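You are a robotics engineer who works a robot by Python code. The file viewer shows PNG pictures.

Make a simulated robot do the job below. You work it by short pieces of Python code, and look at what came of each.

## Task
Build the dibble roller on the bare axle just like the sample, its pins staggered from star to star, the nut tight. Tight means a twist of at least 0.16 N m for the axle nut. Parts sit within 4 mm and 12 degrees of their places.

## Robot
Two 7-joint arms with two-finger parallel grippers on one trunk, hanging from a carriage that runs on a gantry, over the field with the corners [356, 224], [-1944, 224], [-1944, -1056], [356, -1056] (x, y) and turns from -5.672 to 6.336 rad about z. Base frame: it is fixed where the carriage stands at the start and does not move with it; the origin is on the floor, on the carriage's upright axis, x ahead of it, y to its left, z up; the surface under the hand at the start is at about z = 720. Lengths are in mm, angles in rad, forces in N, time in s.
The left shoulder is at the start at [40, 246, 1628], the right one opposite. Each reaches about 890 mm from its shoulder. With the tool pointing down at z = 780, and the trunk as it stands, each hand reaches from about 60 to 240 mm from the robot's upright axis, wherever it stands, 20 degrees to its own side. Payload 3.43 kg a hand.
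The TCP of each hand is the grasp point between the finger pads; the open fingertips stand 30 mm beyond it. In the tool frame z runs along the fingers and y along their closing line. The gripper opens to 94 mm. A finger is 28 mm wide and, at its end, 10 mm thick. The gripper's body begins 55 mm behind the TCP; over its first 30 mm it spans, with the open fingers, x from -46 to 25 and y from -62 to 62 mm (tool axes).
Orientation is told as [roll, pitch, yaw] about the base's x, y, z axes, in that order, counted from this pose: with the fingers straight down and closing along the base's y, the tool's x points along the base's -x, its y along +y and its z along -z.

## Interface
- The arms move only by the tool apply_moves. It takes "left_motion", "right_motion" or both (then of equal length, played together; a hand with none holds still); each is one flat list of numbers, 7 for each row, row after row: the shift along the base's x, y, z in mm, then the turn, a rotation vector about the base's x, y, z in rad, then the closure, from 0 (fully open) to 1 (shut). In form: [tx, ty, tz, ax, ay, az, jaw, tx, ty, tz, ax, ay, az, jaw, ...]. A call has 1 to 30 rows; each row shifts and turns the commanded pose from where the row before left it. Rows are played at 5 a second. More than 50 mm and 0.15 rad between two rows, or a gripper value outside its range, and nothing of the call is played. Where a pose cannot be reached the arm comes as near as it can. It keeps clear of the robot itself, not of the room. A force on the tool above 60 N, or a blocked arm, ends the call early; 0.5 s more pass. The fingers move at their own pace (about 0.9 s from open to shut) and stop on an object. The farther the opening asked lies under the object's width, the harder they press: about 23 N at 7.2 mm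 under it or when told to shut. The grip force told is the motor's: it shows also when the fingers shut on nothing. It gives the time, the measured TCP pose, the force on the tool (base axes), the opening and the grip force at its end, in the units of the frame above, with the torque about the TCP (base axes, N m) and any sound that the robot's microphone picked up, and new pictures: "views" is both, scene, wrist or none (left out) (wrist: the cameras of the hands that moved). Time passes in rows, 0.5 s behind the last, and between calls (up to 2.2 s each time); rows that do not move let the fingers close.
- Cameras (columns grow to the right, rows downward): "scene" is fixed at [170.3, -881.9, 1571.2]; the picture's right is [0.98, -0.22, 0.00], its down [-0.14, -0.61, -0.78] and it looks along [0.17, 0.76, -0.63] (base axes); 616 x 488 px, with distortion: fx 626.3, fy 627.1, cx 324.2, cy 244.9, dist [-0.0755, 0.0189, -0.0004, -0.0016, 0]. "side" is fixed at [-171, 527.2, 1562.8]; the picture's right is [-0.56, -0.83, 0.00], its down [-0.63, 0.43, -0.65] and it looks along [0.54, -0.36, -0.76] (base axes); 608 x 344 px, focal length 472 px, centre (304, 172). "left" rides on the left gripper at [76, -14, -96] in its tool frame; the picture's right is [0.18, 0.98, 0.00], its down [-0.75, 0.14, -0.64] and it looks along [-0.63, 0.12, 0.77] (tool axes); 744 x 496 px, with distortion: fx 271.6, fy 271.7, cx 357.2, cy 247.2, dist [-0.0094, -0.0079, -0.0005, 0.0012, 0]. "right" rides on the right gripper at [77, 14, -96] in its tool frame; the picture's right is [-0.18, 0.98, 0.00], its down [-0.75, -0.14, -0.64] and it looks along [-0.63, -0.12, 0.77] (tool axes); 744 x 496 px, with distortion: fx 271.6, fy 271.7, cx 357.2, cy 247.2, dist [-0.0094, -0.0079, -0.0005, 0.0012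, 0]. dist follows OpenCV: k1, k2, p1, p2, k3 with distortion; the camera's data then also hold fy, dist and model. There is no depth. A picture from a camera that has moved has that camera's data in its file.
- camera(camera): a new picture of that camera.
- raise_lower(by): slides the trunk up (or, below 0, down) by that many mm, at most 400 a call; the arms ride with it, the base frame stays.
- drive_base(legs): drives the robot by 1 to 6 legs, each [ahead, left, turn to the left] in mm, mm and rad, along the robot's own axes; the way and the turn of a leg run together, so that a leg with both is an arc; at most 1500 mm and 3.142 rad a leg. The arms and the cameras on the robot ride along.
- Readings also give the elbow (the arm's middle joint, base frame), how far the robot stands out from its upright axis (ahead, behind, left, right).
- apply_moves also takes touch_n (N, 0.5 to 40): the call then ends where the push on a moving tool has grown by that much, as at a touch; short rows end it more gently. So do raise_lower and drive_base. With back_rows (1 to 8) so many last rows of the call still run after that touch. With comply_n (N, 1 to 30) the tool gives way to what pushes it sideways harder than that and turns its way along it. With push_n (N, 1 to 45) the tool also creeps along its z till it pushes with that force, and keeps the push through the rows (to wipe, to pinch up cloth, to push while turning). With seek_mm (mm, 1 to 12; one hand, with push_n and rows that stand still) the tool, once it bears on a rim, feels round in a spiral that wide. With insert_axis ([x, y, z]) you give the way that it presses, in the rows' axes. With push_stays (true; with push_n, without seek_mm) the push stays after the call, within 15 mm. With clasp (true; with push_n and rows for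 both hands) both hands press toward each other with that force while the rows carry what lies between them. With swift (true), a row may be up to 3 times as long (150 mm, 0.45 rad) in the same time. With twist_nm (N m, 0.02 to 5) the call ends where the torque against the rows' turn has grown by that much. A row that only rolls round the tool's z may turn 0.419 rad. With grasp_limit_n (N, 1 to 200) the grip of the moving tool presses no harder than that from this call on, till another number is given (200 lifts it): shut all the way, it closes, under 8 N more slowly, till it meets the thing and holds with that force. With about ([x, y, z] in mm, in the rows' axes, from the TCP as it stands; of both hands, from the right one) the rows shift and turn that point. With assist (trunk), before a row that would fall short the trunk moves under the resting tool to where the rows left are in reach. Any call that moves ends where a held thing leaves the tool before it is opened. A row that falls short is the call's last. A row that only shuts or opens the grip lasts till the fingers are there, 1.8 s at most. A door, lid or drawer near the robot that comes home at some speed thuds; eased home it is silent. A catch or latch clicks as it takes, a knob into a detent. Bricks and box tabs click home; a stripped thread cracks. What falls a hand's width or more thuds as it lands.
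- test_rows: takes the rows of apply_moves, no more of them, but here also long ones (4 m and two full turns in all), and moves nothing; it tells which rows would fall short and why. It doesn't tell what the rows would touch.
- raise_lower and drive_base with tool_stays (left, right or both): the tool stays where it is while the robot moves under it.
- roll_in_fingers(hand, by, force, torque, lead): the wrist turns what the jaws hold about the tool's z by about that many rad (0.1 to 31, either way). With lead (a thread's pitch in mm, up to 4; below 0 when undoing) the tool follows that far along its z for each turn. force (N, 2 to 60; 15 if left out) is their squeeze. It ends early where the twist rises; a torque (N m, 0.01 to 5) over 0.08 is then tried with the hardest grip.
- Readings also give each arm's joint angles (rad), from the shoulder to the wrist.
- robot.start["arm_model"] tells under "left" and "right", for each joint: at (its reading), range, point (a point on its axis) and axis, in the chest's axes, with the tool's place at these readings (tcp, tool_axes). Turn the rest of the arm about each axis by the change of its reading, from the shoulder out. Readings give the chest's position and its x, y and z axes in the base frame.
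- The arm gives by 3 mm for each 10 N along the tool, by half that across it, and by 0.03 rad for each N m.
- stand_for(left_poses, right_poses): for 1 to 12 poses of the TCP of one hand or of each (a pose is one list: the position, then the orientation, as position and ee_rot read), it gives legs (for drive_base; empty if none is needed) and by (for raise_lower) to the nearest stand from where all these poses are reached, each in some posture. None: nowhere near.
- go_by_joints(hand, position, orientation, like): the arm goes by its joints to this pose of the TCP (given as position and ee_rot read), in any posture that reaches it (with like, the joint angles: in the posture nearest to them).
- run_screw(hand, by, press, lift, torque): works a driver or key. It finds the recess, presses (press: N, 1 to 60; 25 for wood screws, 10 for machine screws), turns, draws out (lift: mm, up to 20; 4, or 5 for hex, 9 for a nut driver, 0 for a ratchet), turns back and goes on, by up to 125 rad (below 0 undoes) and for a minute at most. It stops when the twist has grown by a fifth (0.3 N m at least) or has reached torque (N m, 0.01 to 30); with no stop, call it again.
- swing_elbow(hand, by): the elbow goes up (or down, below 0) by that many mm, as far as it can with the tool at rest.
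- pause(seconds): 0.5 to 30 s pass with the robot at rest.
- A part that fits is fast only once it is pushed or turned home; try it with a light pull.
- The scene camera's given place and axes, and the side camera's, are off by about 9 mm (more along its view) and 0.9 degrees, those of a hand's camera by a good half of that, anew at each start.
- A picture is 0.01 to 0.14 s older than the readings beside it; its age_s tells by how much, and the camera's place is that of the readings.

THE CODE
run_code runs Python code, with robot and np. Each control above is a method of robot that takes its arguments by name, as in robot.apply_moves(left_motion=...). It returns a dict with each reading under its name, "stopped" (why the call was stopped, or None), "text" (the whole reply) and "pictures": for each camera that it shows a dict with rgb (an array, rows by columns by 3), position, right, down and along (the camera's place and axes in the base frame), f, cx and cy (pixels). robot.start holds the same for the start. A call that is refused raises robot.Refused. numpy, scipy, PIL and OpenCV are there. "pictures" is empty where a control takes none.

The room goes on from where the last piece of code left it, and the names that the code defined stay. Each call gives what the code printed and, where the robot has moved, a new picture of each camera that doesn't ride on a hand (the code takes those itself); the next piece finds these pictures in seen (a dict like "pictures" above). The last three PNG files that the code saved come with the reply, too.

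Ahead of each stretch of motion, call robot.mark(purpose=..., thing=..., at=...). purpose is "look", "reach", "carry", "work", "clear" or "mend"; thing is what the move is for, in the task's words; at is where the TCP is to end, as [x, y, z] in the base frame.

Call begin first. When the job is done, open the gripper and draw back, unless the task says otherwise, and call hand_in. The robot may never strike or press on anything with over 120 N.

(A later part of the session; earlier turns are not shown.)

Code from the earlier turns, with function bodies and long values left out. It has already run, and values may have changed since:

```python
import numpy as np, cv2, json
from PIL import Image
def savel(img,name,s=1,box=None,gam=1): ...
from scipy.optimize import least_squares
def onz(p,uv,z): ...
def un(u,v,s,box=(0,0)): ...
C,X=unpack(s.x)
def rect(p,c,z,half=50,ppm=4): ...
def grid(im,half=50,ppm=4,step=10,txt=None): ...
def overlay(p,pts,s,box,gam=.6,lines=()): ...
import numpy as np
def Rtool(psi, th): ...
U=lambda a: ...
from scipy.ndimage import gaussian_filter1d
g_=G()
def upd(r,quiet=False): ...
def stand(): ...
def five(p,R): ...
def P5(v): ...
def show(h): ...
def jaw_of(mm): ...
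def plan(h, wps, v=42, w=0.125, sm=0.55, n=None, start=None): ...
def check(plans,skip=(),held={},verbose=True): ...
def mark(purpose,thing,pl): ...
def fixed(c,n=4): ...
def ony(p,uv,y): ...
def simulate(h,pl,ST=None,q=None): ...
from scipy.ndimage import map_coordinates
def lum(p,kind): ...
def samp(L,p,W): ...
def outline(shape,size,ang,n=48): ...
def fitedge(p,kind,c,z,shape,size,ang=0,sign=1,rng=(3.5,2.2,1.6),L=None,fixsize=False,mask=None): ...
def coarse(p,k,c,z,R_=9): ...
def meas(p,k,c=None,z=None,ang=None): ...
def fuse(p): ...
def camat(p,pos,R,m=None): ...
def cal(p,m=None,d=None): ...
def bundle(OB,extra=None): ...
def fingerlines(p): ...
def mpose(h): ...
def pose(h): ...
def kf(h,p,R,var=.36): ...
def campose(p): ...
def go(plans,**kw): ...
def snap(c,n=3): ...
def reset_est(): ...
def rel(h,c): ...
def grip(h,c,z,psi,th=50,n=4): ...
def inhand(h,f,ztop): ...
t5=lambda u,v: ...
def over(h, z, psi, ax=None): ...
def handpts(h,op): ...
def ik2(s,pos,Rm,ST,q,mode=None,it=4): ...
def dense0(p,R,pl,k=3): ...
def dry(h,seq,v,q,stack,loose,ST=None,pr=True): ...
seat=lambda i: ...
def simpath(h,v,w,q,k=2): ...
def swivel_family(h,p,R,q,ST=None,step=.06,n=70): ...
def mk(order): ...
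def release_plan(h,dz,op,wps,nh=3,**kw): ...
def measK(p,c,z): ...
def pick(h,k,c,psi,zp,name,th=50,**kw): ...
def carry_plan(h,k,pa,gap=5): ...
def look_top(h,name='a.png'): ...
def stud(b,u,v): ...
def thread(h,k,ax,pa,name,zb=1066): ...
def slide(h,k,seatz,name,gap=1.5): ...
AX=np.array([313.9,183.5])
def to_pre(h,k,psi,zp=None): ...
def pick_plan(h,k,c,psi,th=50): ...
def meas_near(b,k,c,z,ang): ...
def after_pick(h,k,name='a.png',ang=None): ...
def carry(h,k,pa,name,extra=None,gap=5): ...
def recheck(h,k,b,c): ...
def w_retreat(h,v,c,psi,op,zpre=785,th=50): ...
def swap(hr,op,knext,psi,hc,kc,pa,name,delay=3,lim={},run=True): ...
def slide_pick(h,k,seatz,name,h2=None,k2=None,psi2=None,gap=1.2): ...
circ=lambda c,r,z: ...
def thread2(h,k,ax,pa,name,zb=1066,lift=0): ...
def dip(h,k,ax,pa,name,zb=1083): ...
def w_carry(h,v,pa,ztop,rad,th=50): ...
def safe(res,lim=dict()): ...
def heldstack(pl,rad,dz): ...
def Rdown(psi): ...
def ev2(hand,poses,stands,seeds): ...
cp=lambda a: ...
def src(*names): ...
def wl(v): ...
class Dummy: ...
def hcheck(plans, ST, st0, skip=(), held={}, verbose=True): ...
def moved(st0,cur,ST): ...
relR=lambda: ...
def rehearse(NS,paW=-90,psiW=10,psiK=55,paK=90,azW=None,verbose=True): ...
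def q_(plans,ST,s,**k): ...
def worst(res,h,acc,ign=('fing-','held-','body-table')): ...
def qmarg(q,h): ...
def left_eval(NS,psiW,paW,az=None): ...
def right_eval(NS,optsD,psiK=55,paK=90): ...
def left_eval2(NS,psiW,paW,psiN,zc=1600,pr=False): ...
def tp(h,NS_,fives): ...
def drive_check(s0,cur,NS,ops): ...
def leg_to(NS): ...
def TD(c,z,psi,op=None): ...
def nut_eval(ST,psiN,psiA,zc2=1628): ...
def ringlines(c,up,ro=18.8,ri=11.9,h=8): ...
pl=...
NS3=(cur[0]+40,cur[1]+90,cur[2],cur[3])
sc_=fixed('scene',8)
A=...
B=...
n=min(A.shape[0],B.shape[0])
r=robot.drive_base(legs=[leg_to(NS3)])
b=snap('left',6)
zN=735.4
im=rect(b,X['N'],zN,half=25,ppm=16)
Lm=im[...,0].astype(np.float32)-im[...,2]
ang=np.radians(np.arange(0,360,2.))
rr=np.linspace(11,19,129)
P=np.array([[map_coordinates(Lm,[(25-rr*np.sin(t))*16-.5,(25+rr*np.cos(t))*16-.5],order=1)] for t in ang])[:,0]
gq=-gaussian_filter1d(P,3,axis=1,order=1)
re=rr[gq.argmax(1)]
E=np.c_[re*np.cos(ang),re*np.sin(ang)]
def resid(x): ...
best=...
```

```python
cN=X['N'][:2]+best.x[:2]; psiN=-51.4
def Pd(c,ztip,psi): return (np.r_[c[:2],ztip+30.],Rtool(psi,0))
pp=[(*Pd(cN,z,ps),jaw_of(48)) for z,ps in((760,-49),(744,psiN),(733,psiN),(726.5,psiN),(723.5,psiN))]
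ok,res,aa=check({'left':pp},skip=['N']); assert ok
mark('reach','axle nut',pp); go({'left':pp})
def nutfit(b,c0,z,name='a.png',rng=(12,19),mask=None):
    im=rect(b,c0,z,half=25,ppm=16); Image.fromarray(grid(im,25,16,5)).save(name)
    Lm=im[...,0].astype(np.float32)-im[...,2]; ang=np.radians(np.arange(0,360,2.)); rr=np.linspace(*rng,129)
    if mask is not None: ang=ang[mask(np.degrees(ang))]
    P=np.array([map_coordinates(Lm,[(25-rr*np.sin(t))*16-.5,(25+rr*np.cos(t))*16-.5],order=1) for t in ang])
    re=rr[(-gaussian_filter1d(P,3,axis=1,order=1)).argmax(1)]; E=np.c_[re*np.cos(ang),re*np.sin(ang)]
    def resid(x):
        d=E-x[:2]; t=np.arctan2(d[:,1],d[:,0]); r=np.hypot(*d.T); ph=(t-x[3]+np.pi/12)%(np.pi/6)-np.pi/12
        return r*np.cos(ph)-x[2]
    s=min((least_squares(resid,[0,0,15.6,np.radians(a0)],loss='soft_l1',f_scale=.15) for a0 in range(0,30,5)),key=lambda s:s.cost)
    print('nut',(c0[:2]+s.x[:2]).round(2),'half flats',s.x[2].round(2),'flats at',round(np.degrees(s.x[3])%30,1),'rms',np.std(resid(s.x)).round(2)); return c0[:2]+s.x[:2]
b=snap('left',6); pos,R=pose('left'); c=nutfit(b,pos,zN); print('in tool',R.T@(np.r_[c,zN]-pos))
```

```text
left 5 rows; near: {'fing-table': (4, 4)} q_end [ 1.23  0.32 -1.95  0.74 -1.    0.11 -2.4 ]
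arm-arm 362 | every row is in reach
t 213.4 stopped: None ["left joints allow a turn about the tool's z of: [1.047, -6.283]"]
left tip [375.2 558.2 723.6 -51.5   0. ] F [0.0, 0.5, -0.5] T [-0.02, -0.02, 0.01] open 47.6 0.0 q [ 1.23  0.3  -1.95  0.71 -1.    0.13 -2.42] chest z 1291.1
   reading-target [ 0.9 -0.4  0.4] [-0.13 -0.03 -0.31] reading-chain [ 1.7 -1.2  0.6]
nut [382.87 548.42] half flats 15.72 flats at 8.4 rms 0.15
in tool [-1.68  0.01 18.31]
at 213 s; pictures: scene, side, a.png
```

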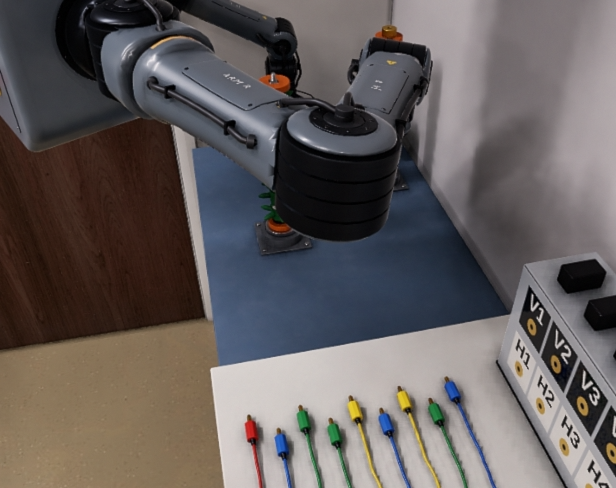

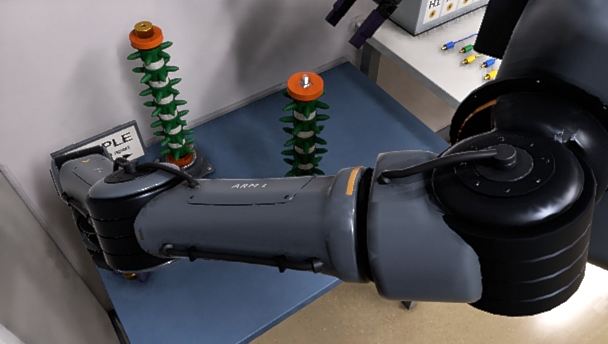

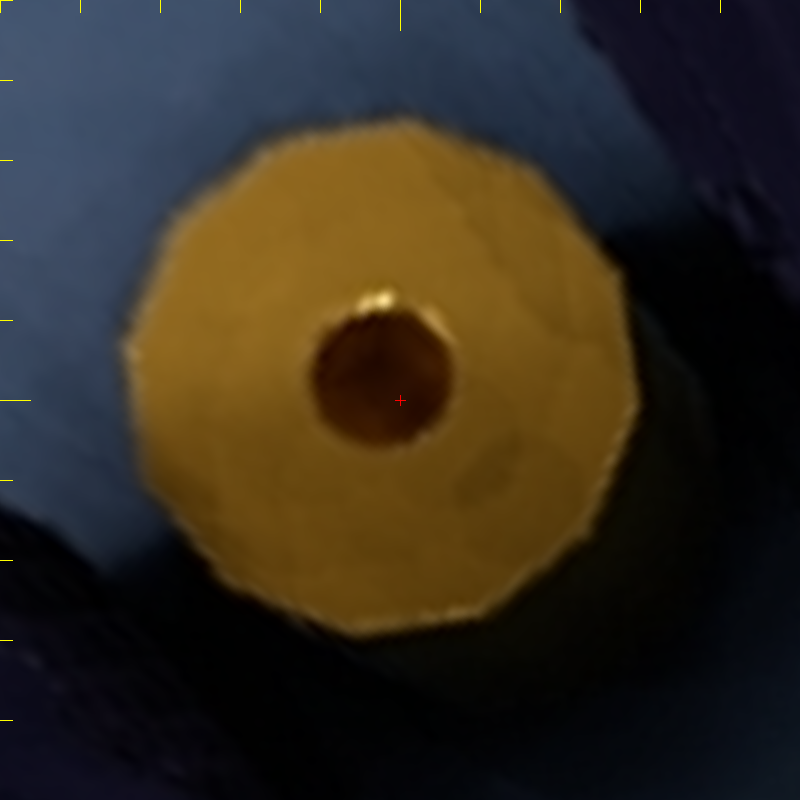

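```python
c1=cN-1.2*U(psiN)
pp=[(*Pd(c1,723.3,psiN),jaw_of(40))]+[(*Pd(c1,723.3,psiN),1.)]*2
mark('reach','axle nut',pp); go({'left':pp})
b=snap('left',6); pos,R=pose('left')
c=nutfit(b,pos,zN,mask=lambda a:np.abs(np.cos(np.radians(a-psiN)))>.45); print('in tool',R.T@(np.r_[c,zN]-pos))
savel(b['rgb'],'b.png',6,(280,150,440,310),.6)
```

```text
t 214.5 stopped: None ["left joints allow a turn about the tool's z of: [1.047, -6.283]"]
left tip [374.2 559.5 723.3 -51.4  -0. ] F [0.2, 0.2, -0.7] T [0.0, 0.0, 0.01] open 30.5 23.2 q [ 1.23  0.31 -1.95  0.71 -1.    0.13 -2.42] chest z 1291.1
   reading-target [0.6 0.8 0.2] [-0.04  0.04 -0.2 ] reading-chain [ 1.7 -0.3  0.6]
nut [382.83 547.7 ] half flats 15.64 flats at 8.8 rms 0.58
in tool [ 0.55  0.48 17.87]
at 215 s; pictures: scene, side, a.png, b.png
```

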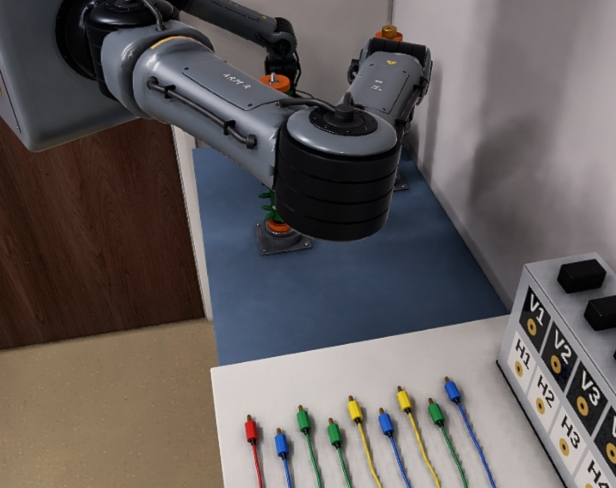

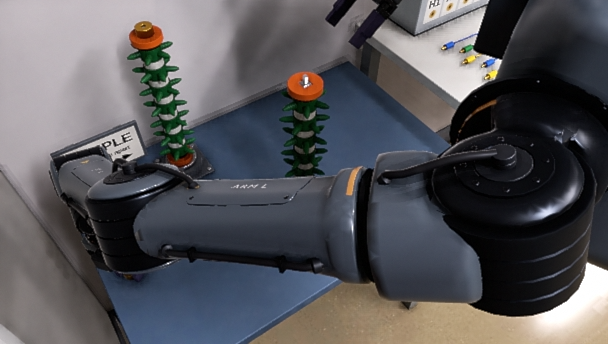

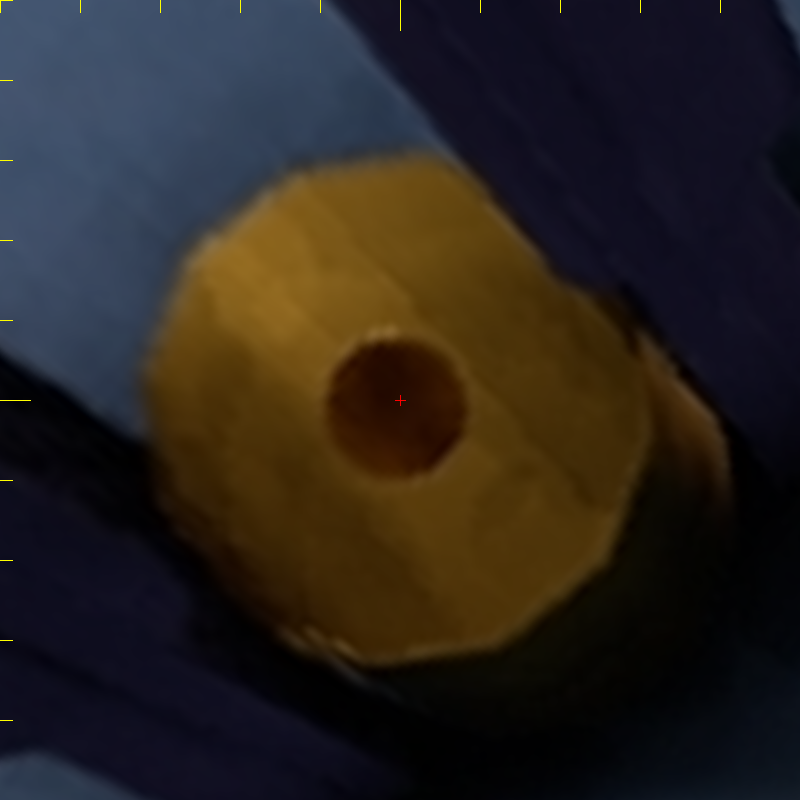

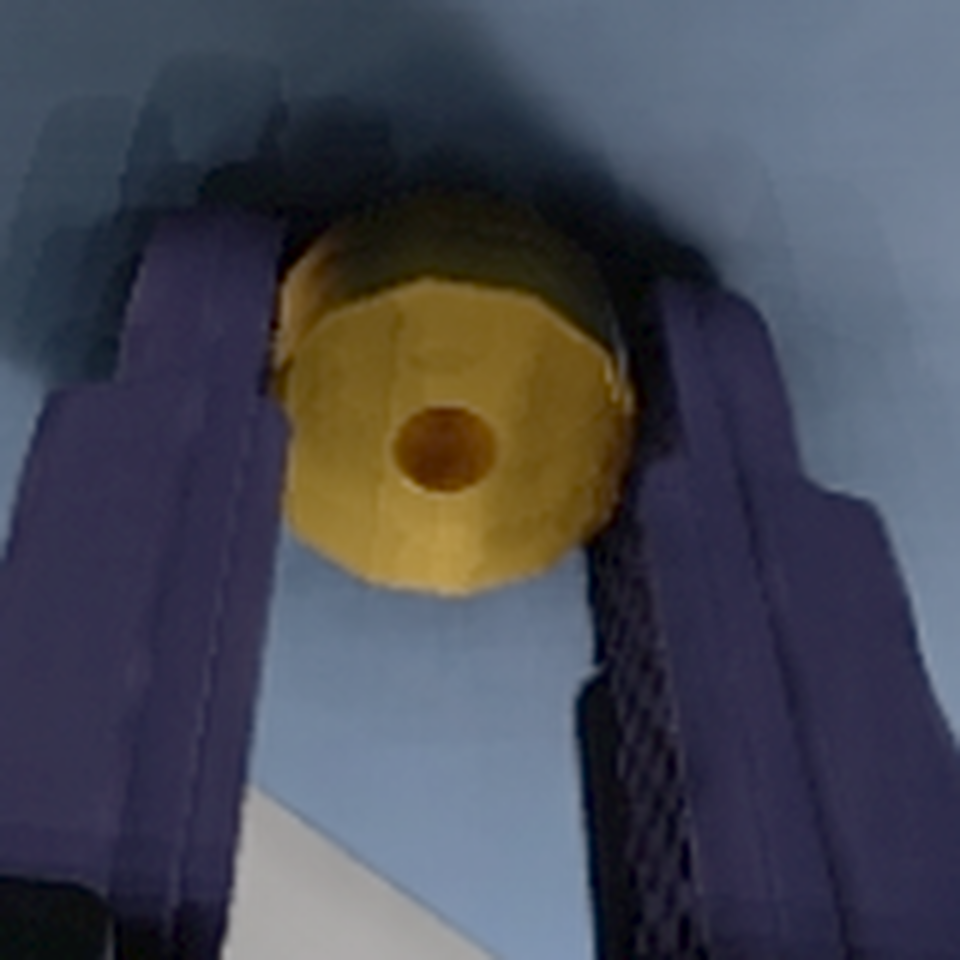

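```python
g_.loose=[]; g_.held['left']=dict(c=np.array([.45,.3,17.9]),top=12.1,da=0)
p0=pose('left')[0]; by=1627-stand()[3]
robot.mark(purpose='carry',thing='axle nut',at=[float(p0[0]),float(p0[1]),float(p0[2]+by)])
r=robot.raise_lower(by=float(by)); upd(r); reset_est(); print(r['stopped'],stand()); show('left'); show('right')
def nut_carry(psiA,zb=1124):
    v=five(*pose('left')); p=pose('left')[0]
    return plan('left',[TD(.5*p[:2]+.5*AX,zb+8,psiN+(psiA-psiN)*.5),TD(AX,zb+3.5,psiA)],start=np.r_[TD(p,p[2]-30,psiN),0],v=36)
for psiA in(0,40,75):
    pp=nut_carry(psiA); print(psiA); ok,res,aa=check({'left':pp},held={'left':(31,16,3.5)})
```

```text
t 219.5 stopped: None []
None (-30.9, 60.2, 0.449, 1626.2)
left tip [ 373.4  558.5 1058.1  -51.7    0.1] F [0.1, -0.5, -0.7] T [0.02, 0.0, 0.01] open 30.5 23.3 q [ 1.23  0.31 -1.95  0.71 -1.    0.13 -2.42] chest z 1626.2
right tip [ 438.     4.1 1365.    85.    45. ] F [0.3, 0.3, 0.4] T [-0.04, 0.03, -0.01] open 75.8 0.0 q [ 1.48  1.62 -1.63  2.35 -0.71  0.14 -1.86] chest z 1626.2
0
left 12 rows; near: {'fing-axle': (31, 11), 'held-axle': (27, 11)} q_end [ 1.11  0.08 -1.66  1.5  -1.41 -0.45 -0.61]
arm-arm 107 | every row is in reach
40
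left 14 rows; near: {'fing-axle': (31, 13), 'held-axle': (27, 12)} q_end [ 1.08  0.08 -1.62  1.49 -1.44 -0.48  0.07]
arm-arm 107 | every row is in reach
75
left 19 rows; near: {'fing-axle': (31, 18), 'held-axle': (27, 17)} q_end [ 1.08  0.08 -1.62  1.49 -1.44 -0.48  0.68]
arm-arm 107 | every row is in reach
at 219 s; pictures: scene, side
```

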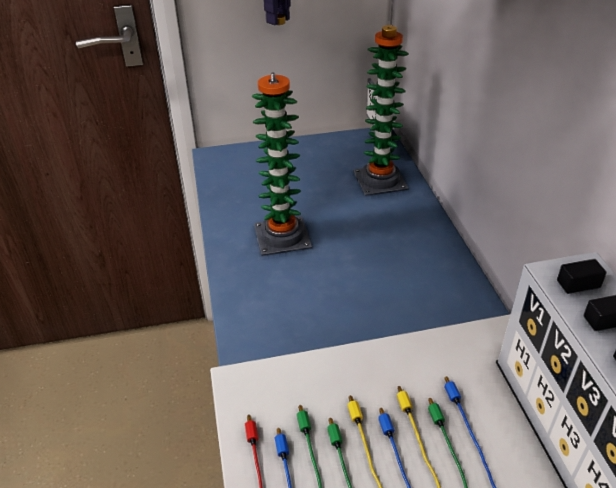

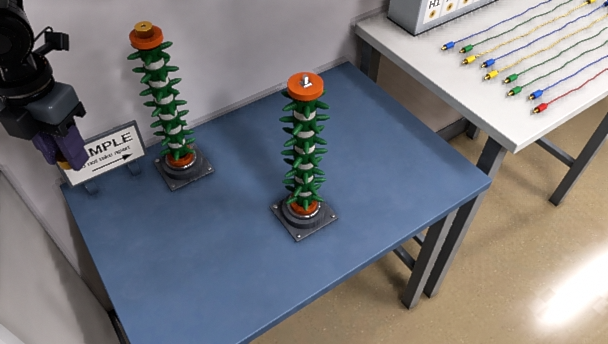

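```python
psiA=40
pp=nut_carry(psiA,1122); ok,res,aa=check({'left':pp},held={'left':(31,16,3.5)}); assert ok and aa>40
mark('carry','axle nut',pp); go({'left':pp})
b=snap('left',6); pos,R=pose('left'); cn=pos+R@g_.held['left']['c']; print('nut top',cn)
Image.fromarray(overlay(b,[[*AX,1095.3],cn],7,(280,110,430,280),.65,lines=[circ(AX,29,1080)] if False else [])).save('a.png')
```

```text
left 14 rows; near: {'fing-axle': (29, 13), 'held-axle': (25, 12)} q_end [ 1.07  0.08 -1.62  1.49 -1.44 -0.49  0.06]
arm-arm 108 | every row is in reach
t 222.7 stopped: None ["left joints allow a turn about the tool's z of: [3.665, -2.967]"]
left tip [ 304.2  175.4 1126.2   40.2    0.1] F [0.4, -0.3, -0.3] T [-0.04, -0.02, 0.03] open 30.5 23.5 q [ 1.26  0.04 -1.87  1.53 -1.25 -0.29  0.17] chest z 1626.5
   reading-target [1.7 1.5 1.3] [ 0.16 -0.01  0.31] reading-chain [1.7 1.5 1.3]
nut top [ 315.64  184.67 1138.72]
at 223 s; pictures: scene, side, a.png
```

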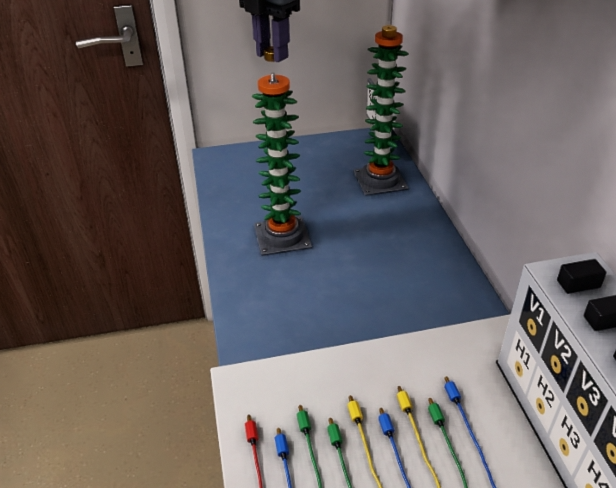

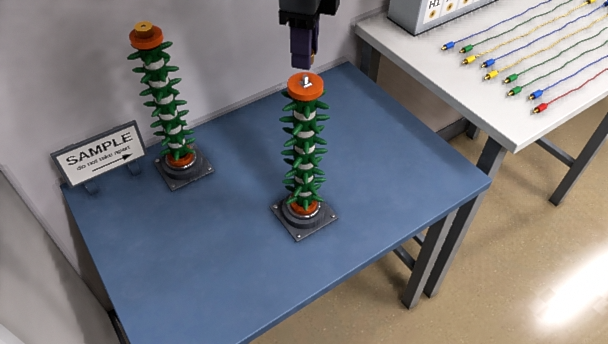

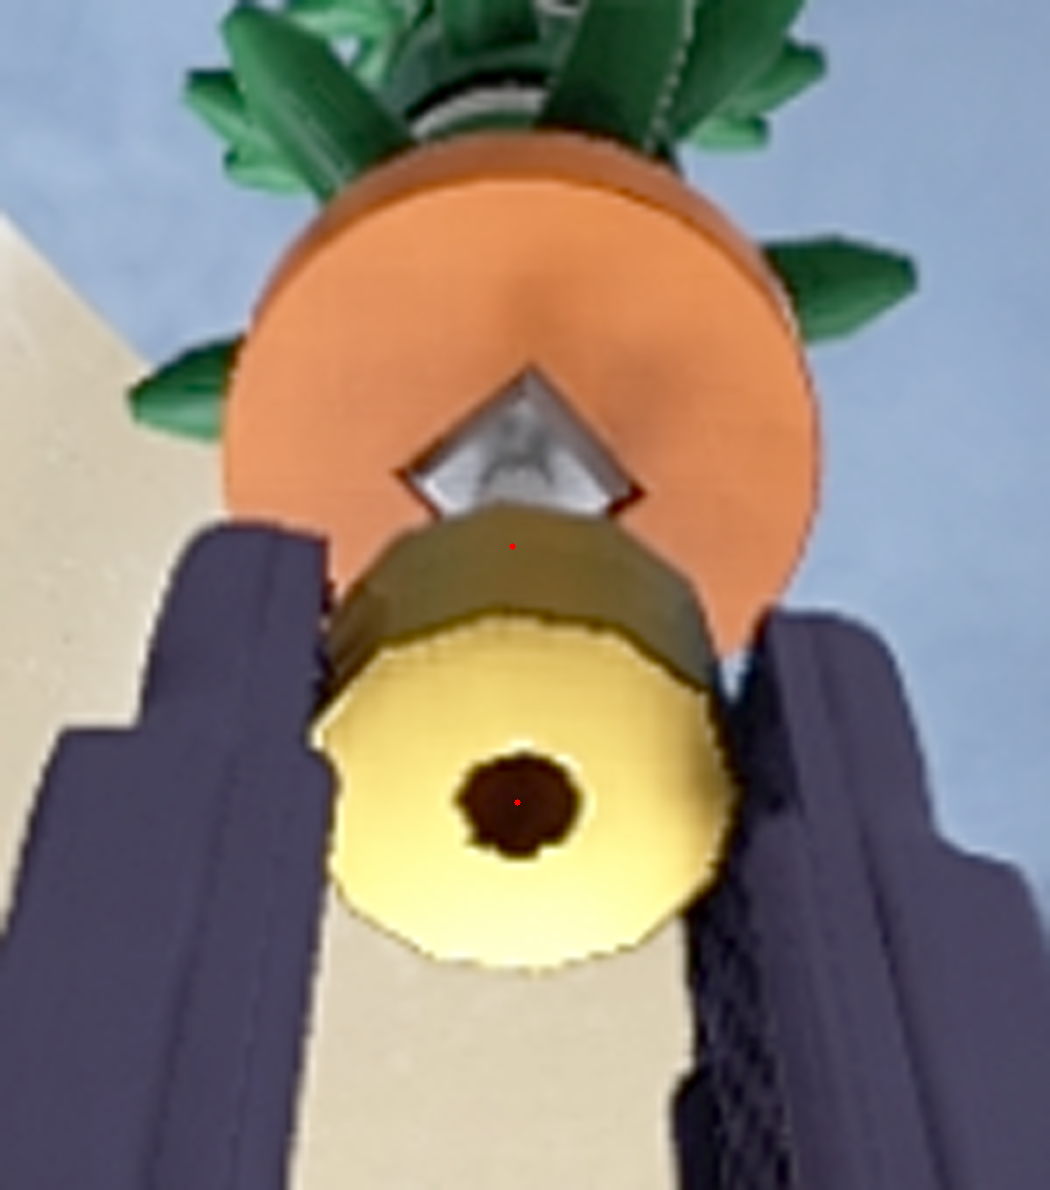

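```python
def discfit(b,z=1080.2,name='a.png',lim=95):
    im=rect(b,AX,z,half=40,ppm=12).astype(np.float32); Lm=im[...,0]
    psi=five(*pose('left'))[3]; ang=np.radians(psi+np.arange(-lim,lim+1,3.)); rr=np.linspace(25,32.5,91)
    P=np.array([map_coordinates(Lm,[(40-rr*np.sin(t))*12-.5,(40+rr*np.cos(t))*12-.5],order=1) for t in ang])
    G=-gaussian_filter1d(P,2,axis=1,order=1); idx=[]
    for g in G:
        pk=[i for i in range(1,len(g)-1) if g[i]>=g[i-1] and g[i]>=g[i+1] and g[i]>.45*g.max()]; idx.append(pk[0] if pk else g.argmax())
    re=rr[idx]; E=np.c_[re*np.cos(ang),re*np.sin(ang)]
    s=least_squares(lambda x:np.hypot(*(E-x[:2]).T)-x[2],[0,0,29],loss='cauchy',f_scale=.15)
    out=grid(im.astype(np.uint8),40,12,5)
    for e in E: cv2.circle(out,(int((40+e[0])*12),int((40-e[1])*12)),2,(0,0,255),-1)
    Image.fromarray(out).save(name); print('disc',(AX+s.x[:2]).round(2),'r',s.x[2].round(2),'rms',np.median(np.abs(s.fun)).round(2)); return AX+s.x[:2]
cd=discfit(b)
q=onz(b,[un(u,v,7,(280,110)) for u,v in((393,471),(533,360),(650,495))],1080.2)[:,:2]; print(q,(q[0]+q[2])/2,np.hypot(*(q[0]-q[2]))/2**.5)
```

```text
disc [313.77 182.37] r 28.57 rms 0.09
[[305.13 191.02]
 [322.59 190.92]
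 [322.77 173.18]] [313.95 182.1 ] 17.741212459647972
at 223 s; pictures: a.png
```

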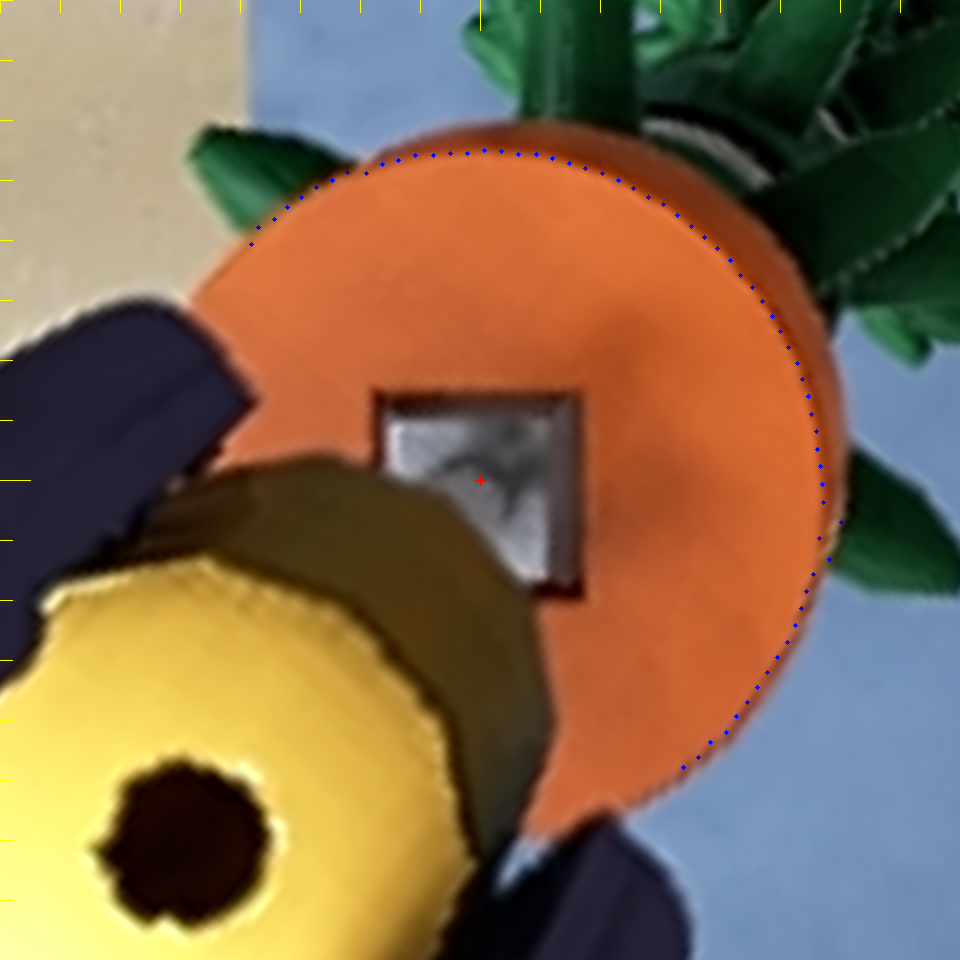

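```python
cdOff=np.array([-.6,-.45])
def Pn(c,zb,psi):
    R=Rtool(psi,0); return (np.r_[c[:2],zb+15.6]-R@g_.held['left']['c'],R)
ax=np.array([313.3,182.4])
pp=[(*Pn(ax,z,psiA),1.) for z in(1114,1106,1101,1098.5)]
mark('carry','axle nut',pp); go({'left':pp},touch_n=8)
b=snap('left',6); pos,R=pose('left'); cn=pos+R@g_.held['left']['c']; print('nut top',cn)
cd=discfit(b,lim=70); print('offset',cd+cdOff-cn[:2])
```

```text
t 224.1 stopped: None ["left joints allow a turn about the tool's z of: [3.491, -2.967]"]
left tip [ 301.5  173.3 1102.    40.1    0. ] F [0.9, -0.2, -0.8] T [0.02, 0.01, -0.01] open 30.5 22.5 q [ 1.23  0.03 -1.9   1.48 -1.21 -0.32  0.13] chest z 1626.5
   reading-target [-2. -0.  0.] [0.12 0.03 0.31] reading-chain [-0.8  1.   1.1]
nut top [ 312.58  182.69 1113.88]
disc [314.01 181.76] r 28.39 rms 0.15
offset [ 0.83 -1.38]
at 224 s; pictures: scene, side, a.png
```

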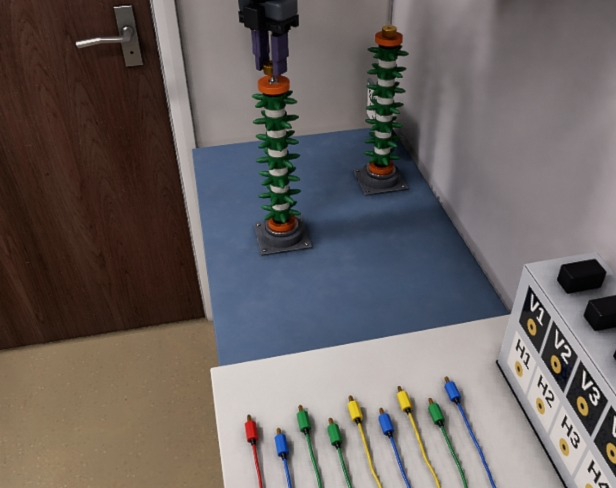

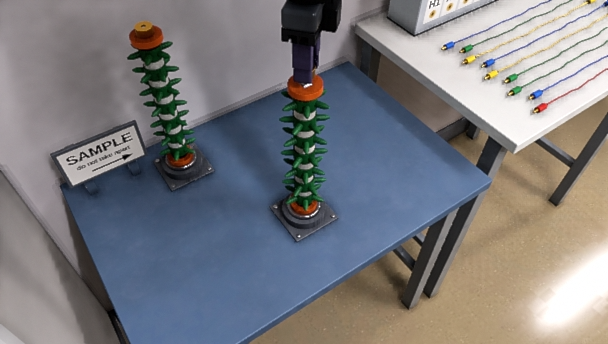

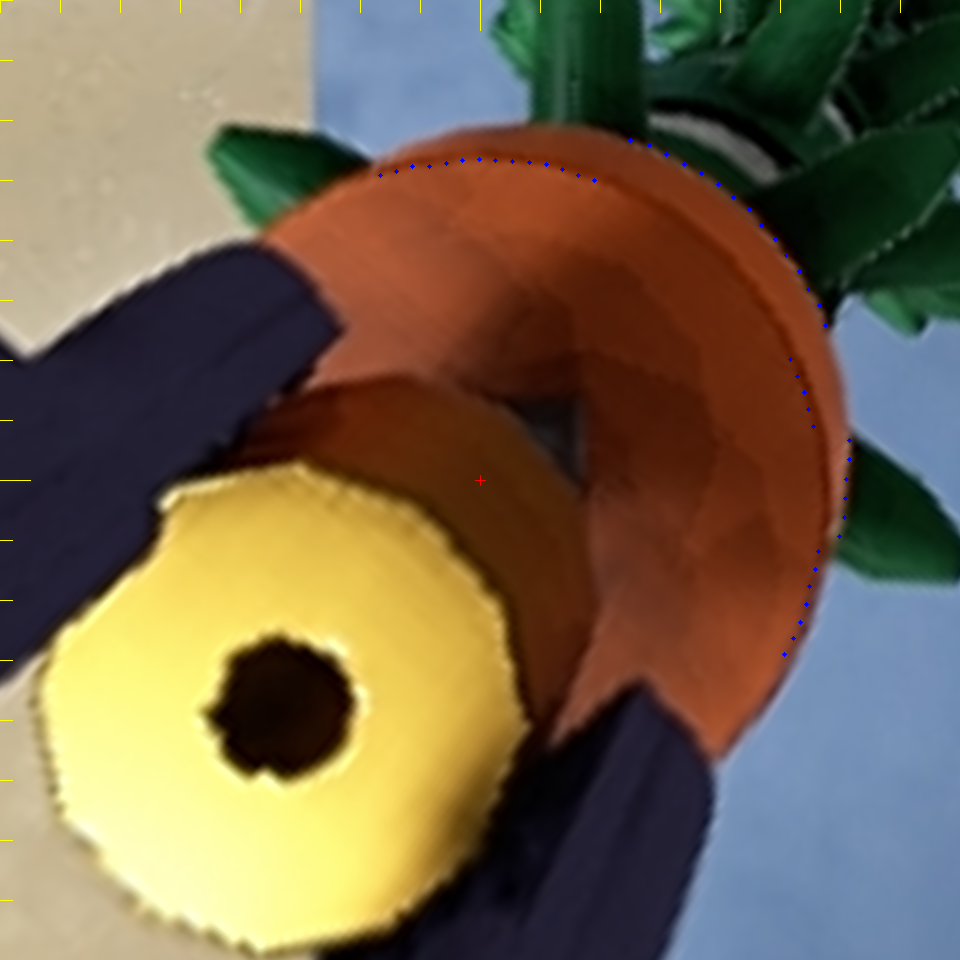

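```python
ax=ax+np.array([.45,-1.2])
pp=[(*Pn(ax,z,psiA),1.) for z in(1098,1096.8,1095.6,1094.4,1093.2,1092,1090.8,1089.6)]
mark('carry','axle nut',pp[:5]); r=go({'left':pp},touch_n=4)
b=snap('left',6); pos,R=pose('left'); cn=pos+R@g_.held['left']['c']; print('nut top',cn,'bottom',cn[2]-15.6)
cd=discfit(b,lim=60); print('offset',cd+cdOff-cn[:2]); print([l for l in r['text'].split('\n') if 'sound' in l or 'stop' in l or 'heard' in l])
sc_=fixed('scene',6); sd_=fixed('side',6)
Image.fromarray(np.hstack([overlay(sc_,[],10,(245,45,305,110),.7),overlay(sd_,[],10,(277,50,337,115),.7)])).save('b.png')
```

```text
t 225.4 stopped: stopped in row 4 (left hand): the force on the tool changed by as much as was asked; the commanded pose now lies on the row's line, as far along as the tool got ["left joints allow a turn about the tool's z of: [3.491, -2.967]", "stopped in row 4 (left hand): the force on the tool changed by as much as was asked; the commanded pose now lies on the row's line, as far along as the tool got"]
left tip [ 301.8  171.5 1100.    40.3    0. ] F [-0.3, 0.7, 0.6] T [0.02, -0.01, -0.04] open 30.5 23.2 q [ 1.22  0.02 -1.9   1.47 -1.21 -0.32  0.13] chest z 1626.5
   reading-target [-0.7 -0.6  6.9] [0.   0.   0.26] reading-chain [0. 0. 0.]
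nut top [ 313.83  180.91 1111.56] bottom 1095.9621568448495
disc [314.31 183.06] r 28.17 rms 1.73
offset [-0.13  1.7 ]
["stopped in row 4 (left hand): the force on the tool changed by as much as was asked; the commanded pose now lies on the row's line, as far along as the tool got"]
at 225 s; pictures: scene, side, a.png, b.png
```

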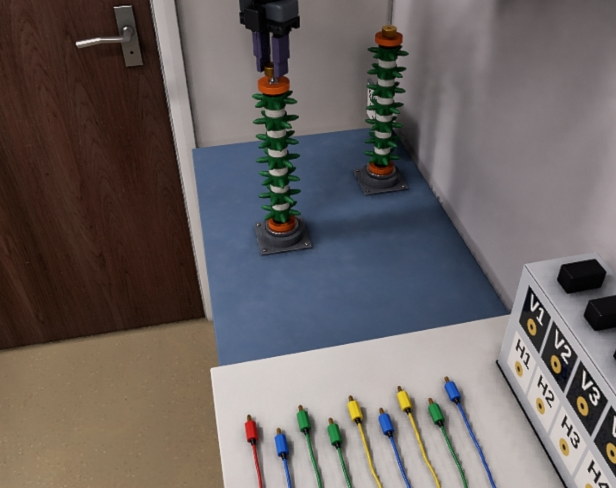

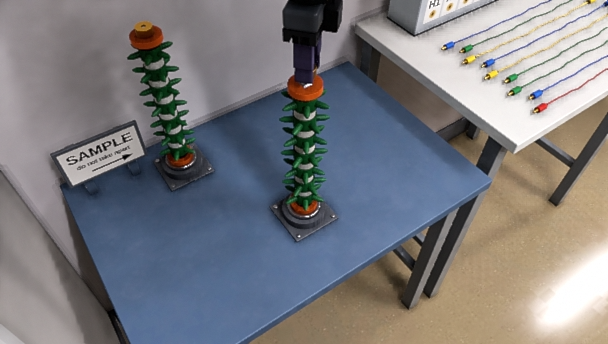

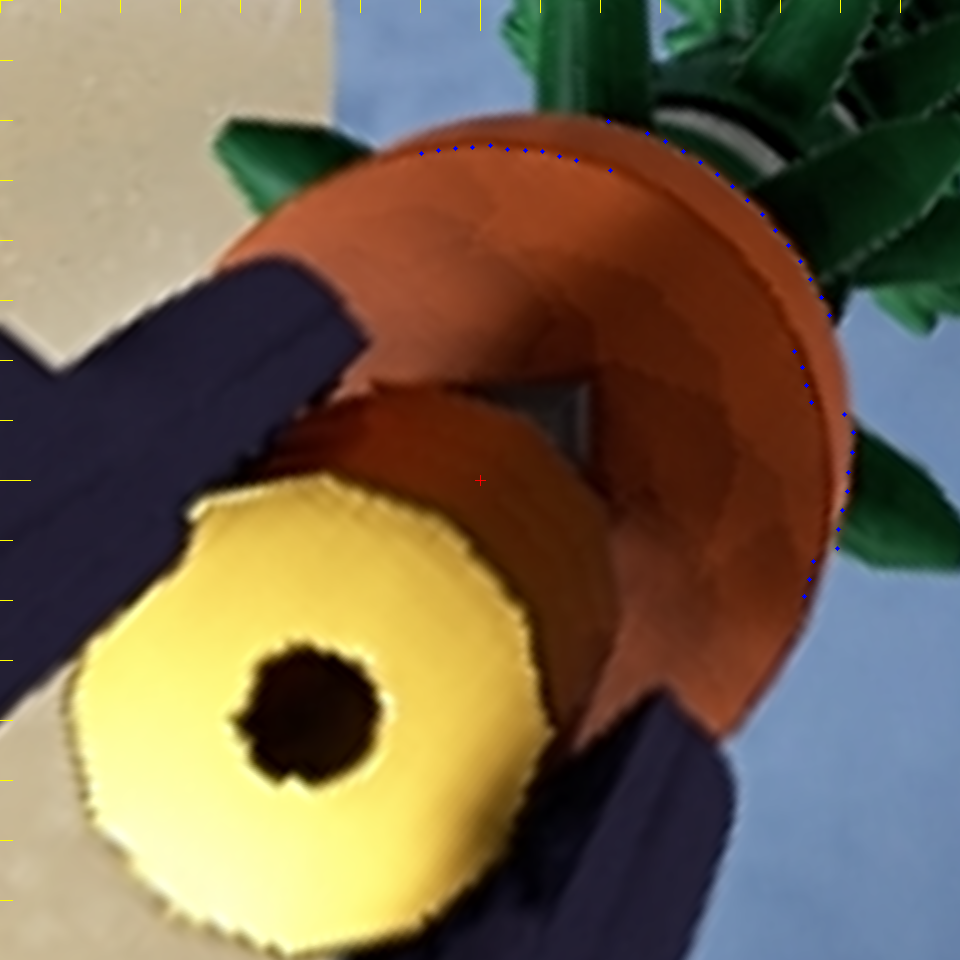

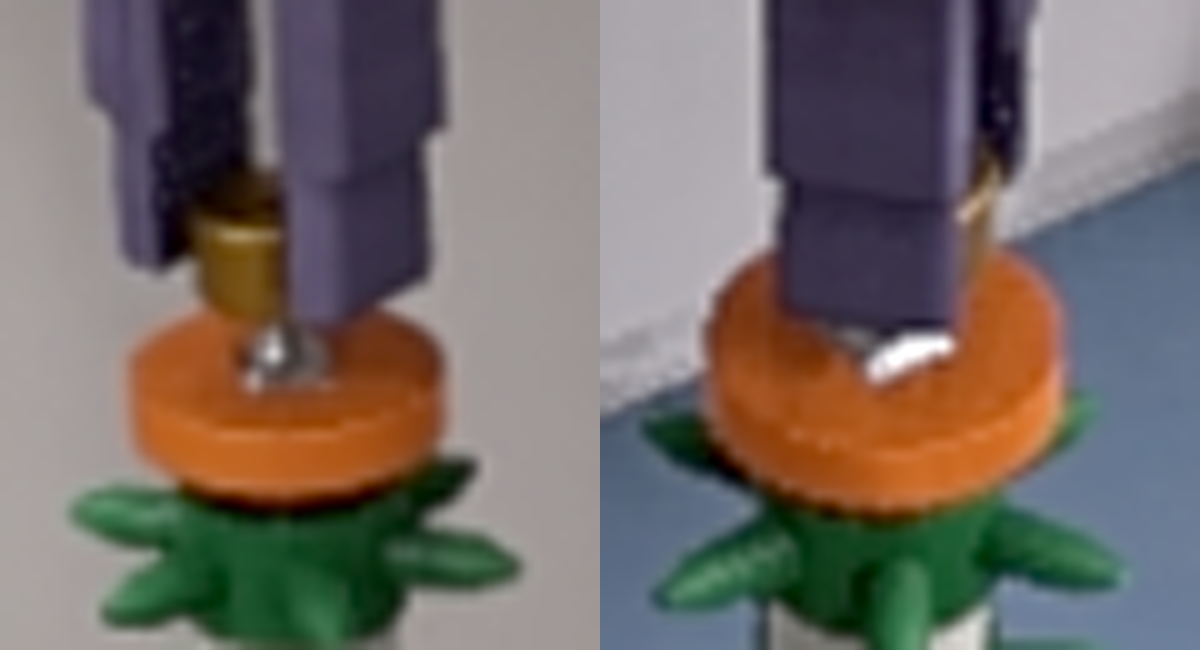

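```python
def discfit2(b,z=1080.2,name='a.png'):
    # outer silhouette: bottom rim in front, known radius
    psi=five(*pose('left'))[3]
    im=rect(b,AX,z-12.2,half=40,ppm=12).astype(np.float32); Lm=im[...,0]-im[...,1]
    ang=np.radians(psi+np.arange(-60,61,3.)); rr=np.linspace(24,34,121)
    P=np.array([map_coordinates(Lm,[(40-rr*np.sin(t))*12-.5,(40+rr*np.cos(t))*12-.5],order=1) for t in ang])
    re=rr[(-gaussian_filter1d(P,3,axis=1,order=1)).argmax(1)]; E=np.c_[re*np.cos(ang),re*np.sin(ang)]
    s=least_squares(lambda x:np.hypot(*(E-x[:2]).T)-28.57,[0,0],loss='cauchy',f_scale=.15)
    print('disc bottom rim',(AX+s.x).round(2),'rms',np.median(np.abs(s.fun)).round(2)); return AX+s.x
print(discfit2(b)+cdOff-cn[:2])
def rel_rows(steps,jaw=1.):
    return [float(x) for s_ in steps for x in (*s_,*([0]*(6-len(s_))),jaw)]
def status(r,pic=True):
    global b,cn
    upd(r); reset_est(); show('left'); b=snap('left',6); pos,R=pose('left'); cn=pos+R@g_.held['left']['c']; print('nut top',cn.round(2),'bottom',round(cn[2]-15.6,2))
    print('offset',(discfit2(b)+cdOff-cn[:2]).round(2))
    print([l for l in r['text'].split('\n') if not any(l.startswith(k) for k in('left_','right_','clock','chest','robot','stands','trunk'))])
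    sc_=fixed('scene',6); sd_=fixed('side',6)
    Image.fromarray(np.hstack([overlay(sc_,[],10,(245,45,305,110),.7),overlay(sd_,[],10,(277,50,337,115),.7)])).save('b.png'); savel(b['rgb'],'a.png',6,(280,130,440,300),.65)
robot.mark(purpose='carry',thing='axle nut',at=[313.5,182.3,1125.])
r=robot.apply_moves(left_motion=rel_rows([(0,.9,.4),(0,0,-.8),(0,0,-1),(0,0,-1),(0,0,-1),(0,0,-1),(0,0,-1)]),touch_n=5); status(r)
```

```text
disc bottom rim [314.62 183.17] rms 0.08
[0.19 1.82]
t 227.1 stopped: None ["left joints allow a turn about the tool's z of: [3.491, -2.967]"]
left tip [ 302.1  172.4 1095.8   40.4    0.1] F [-0.6, 1.8, -0.7] T [0.07, 0.07, 0.0] open 30.5 23.1 q [ 1.21  0.01 -1.9   1.45 -1.2  -0.32  0.12] chest z 1626.5
nut top [ 313.62  181.81 1107.84] bottom 1092.24
disc bottom rim [313.97 182.11] rms 0.07
offset [-0.25 -0.15]
["left joints allow a turn about the tool's z of: [3.491, -2.967]"]
at 227 s; pictures: scene, side, b.png, a.png
```

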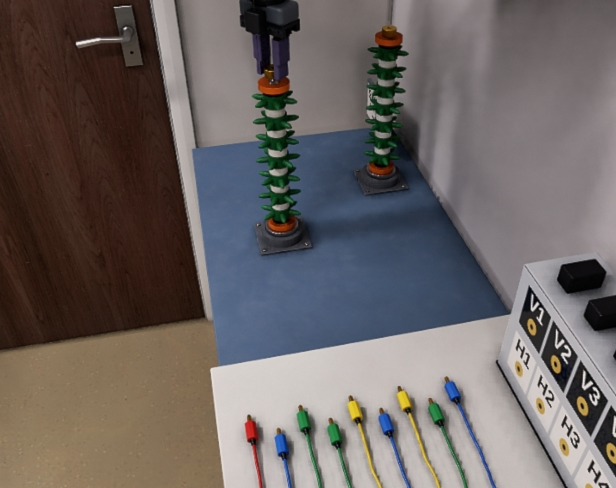

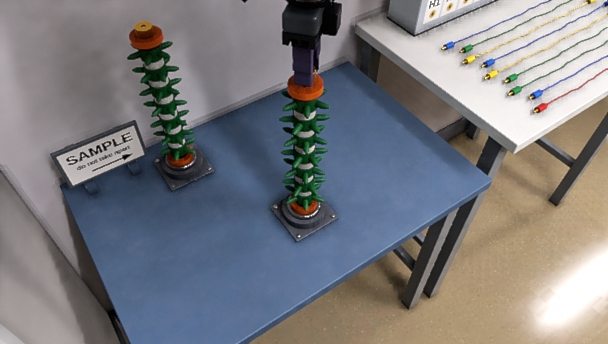

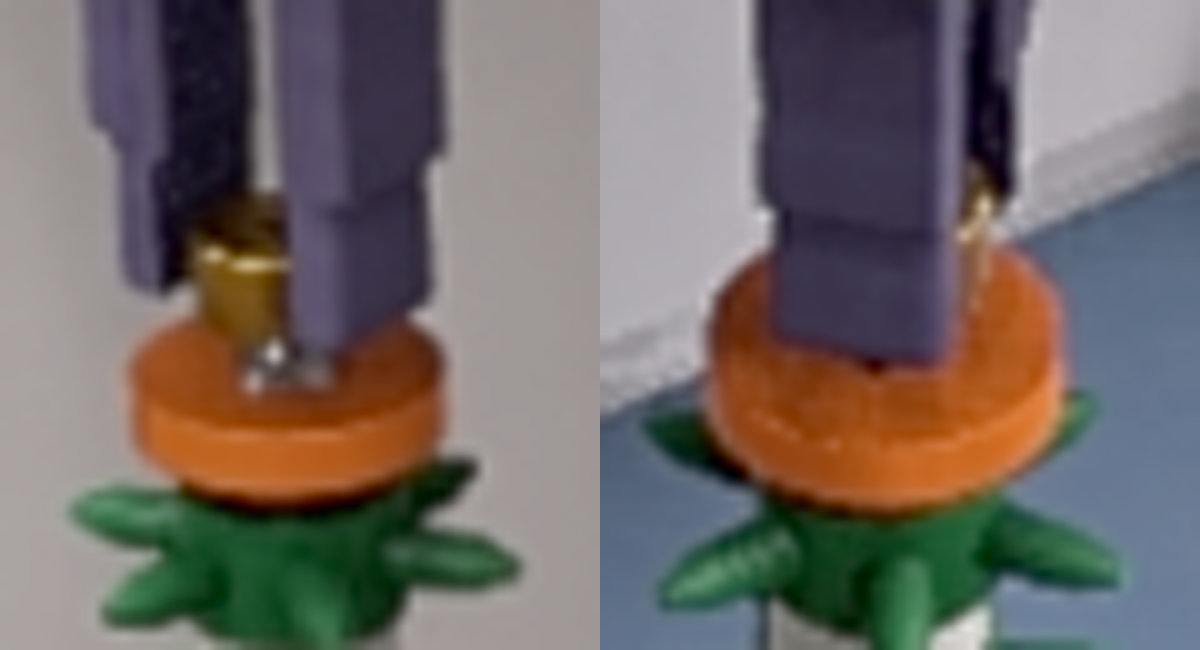

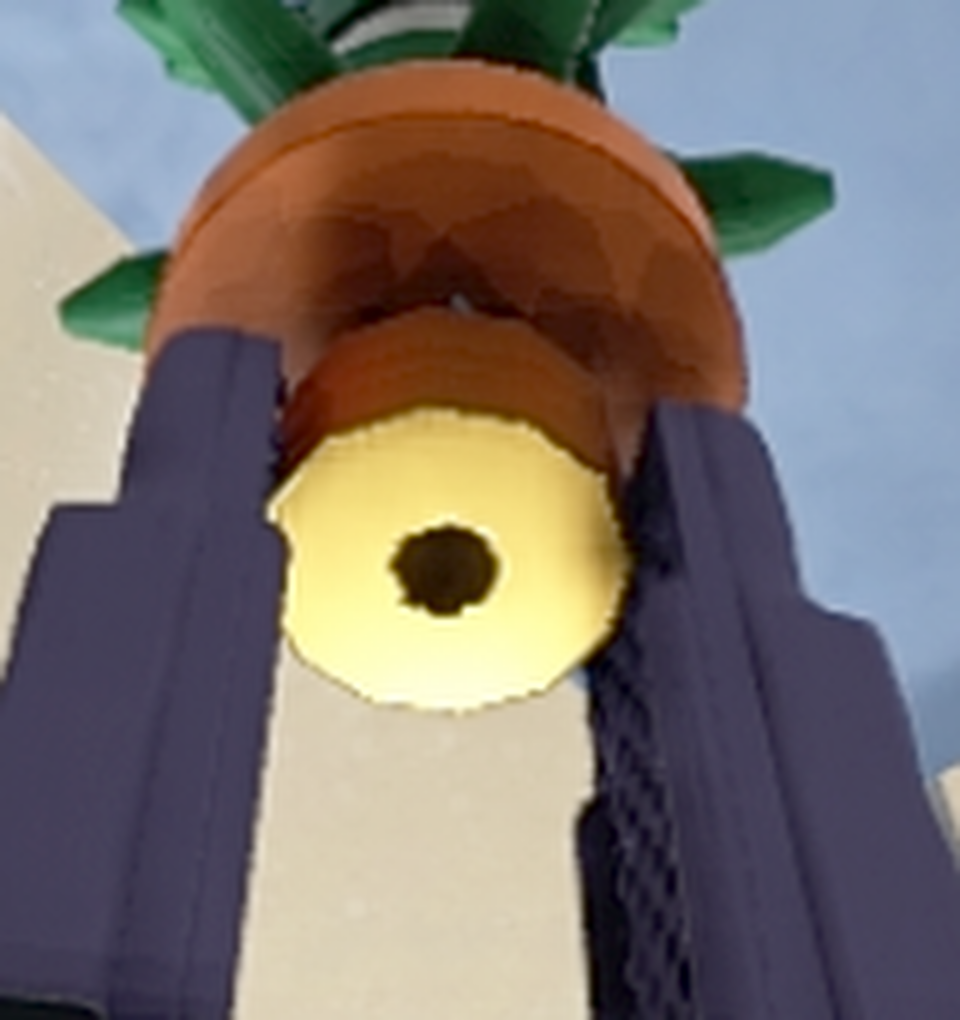

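```python
robot.mark(purpose='carry',thing='axle nut',at=[313.5,182.,1120.])
r=robot.apply_moves(left_motion=rel_rows([(0,.3,-1.2)]+[(0,0,-1.3)]*9),touch_n=4); status(r)
```

```text
t 228.4 stopped: stopped in row 4 (left hand): the force on the tool changed by as much as was asked; the commanded pose now lies on the row's line, as far along as the tool got ["left joints allow a turn about the tool's z of: [3.491, -2.967]", "stopped in row 4 (left hand): the force on the tool changed by as much as was asked; the commanded pose now lies on the row's line, as far along as the tool got"]
left tip [ 302.8  172.7 1091.4   40.4    0.1] F [-0.1, 2.3, -1.0] T [0.03, 0.02, 0.0] open 30.1 23.0 q [ 1.21  0.01 -1.91  1.45 -1.19 -0.32  0.11] chest z 1626.5
nut top [ 313.5   181.95 1103.35] bottom 1087.75
disc bottom rim [314.5  181.94] rms 0.08
offset [ 0.4  -0.46]
["left joints allow a turn about the tool's z of: [3.491, -2.967]", "stopped in row 4 (left hand): the force on the tool changed by as much as was asked; the commanded pose now lies on the row's line, as far along as the tool got"]
at 228 s; pictures: scene, side, b.png, a.png
```

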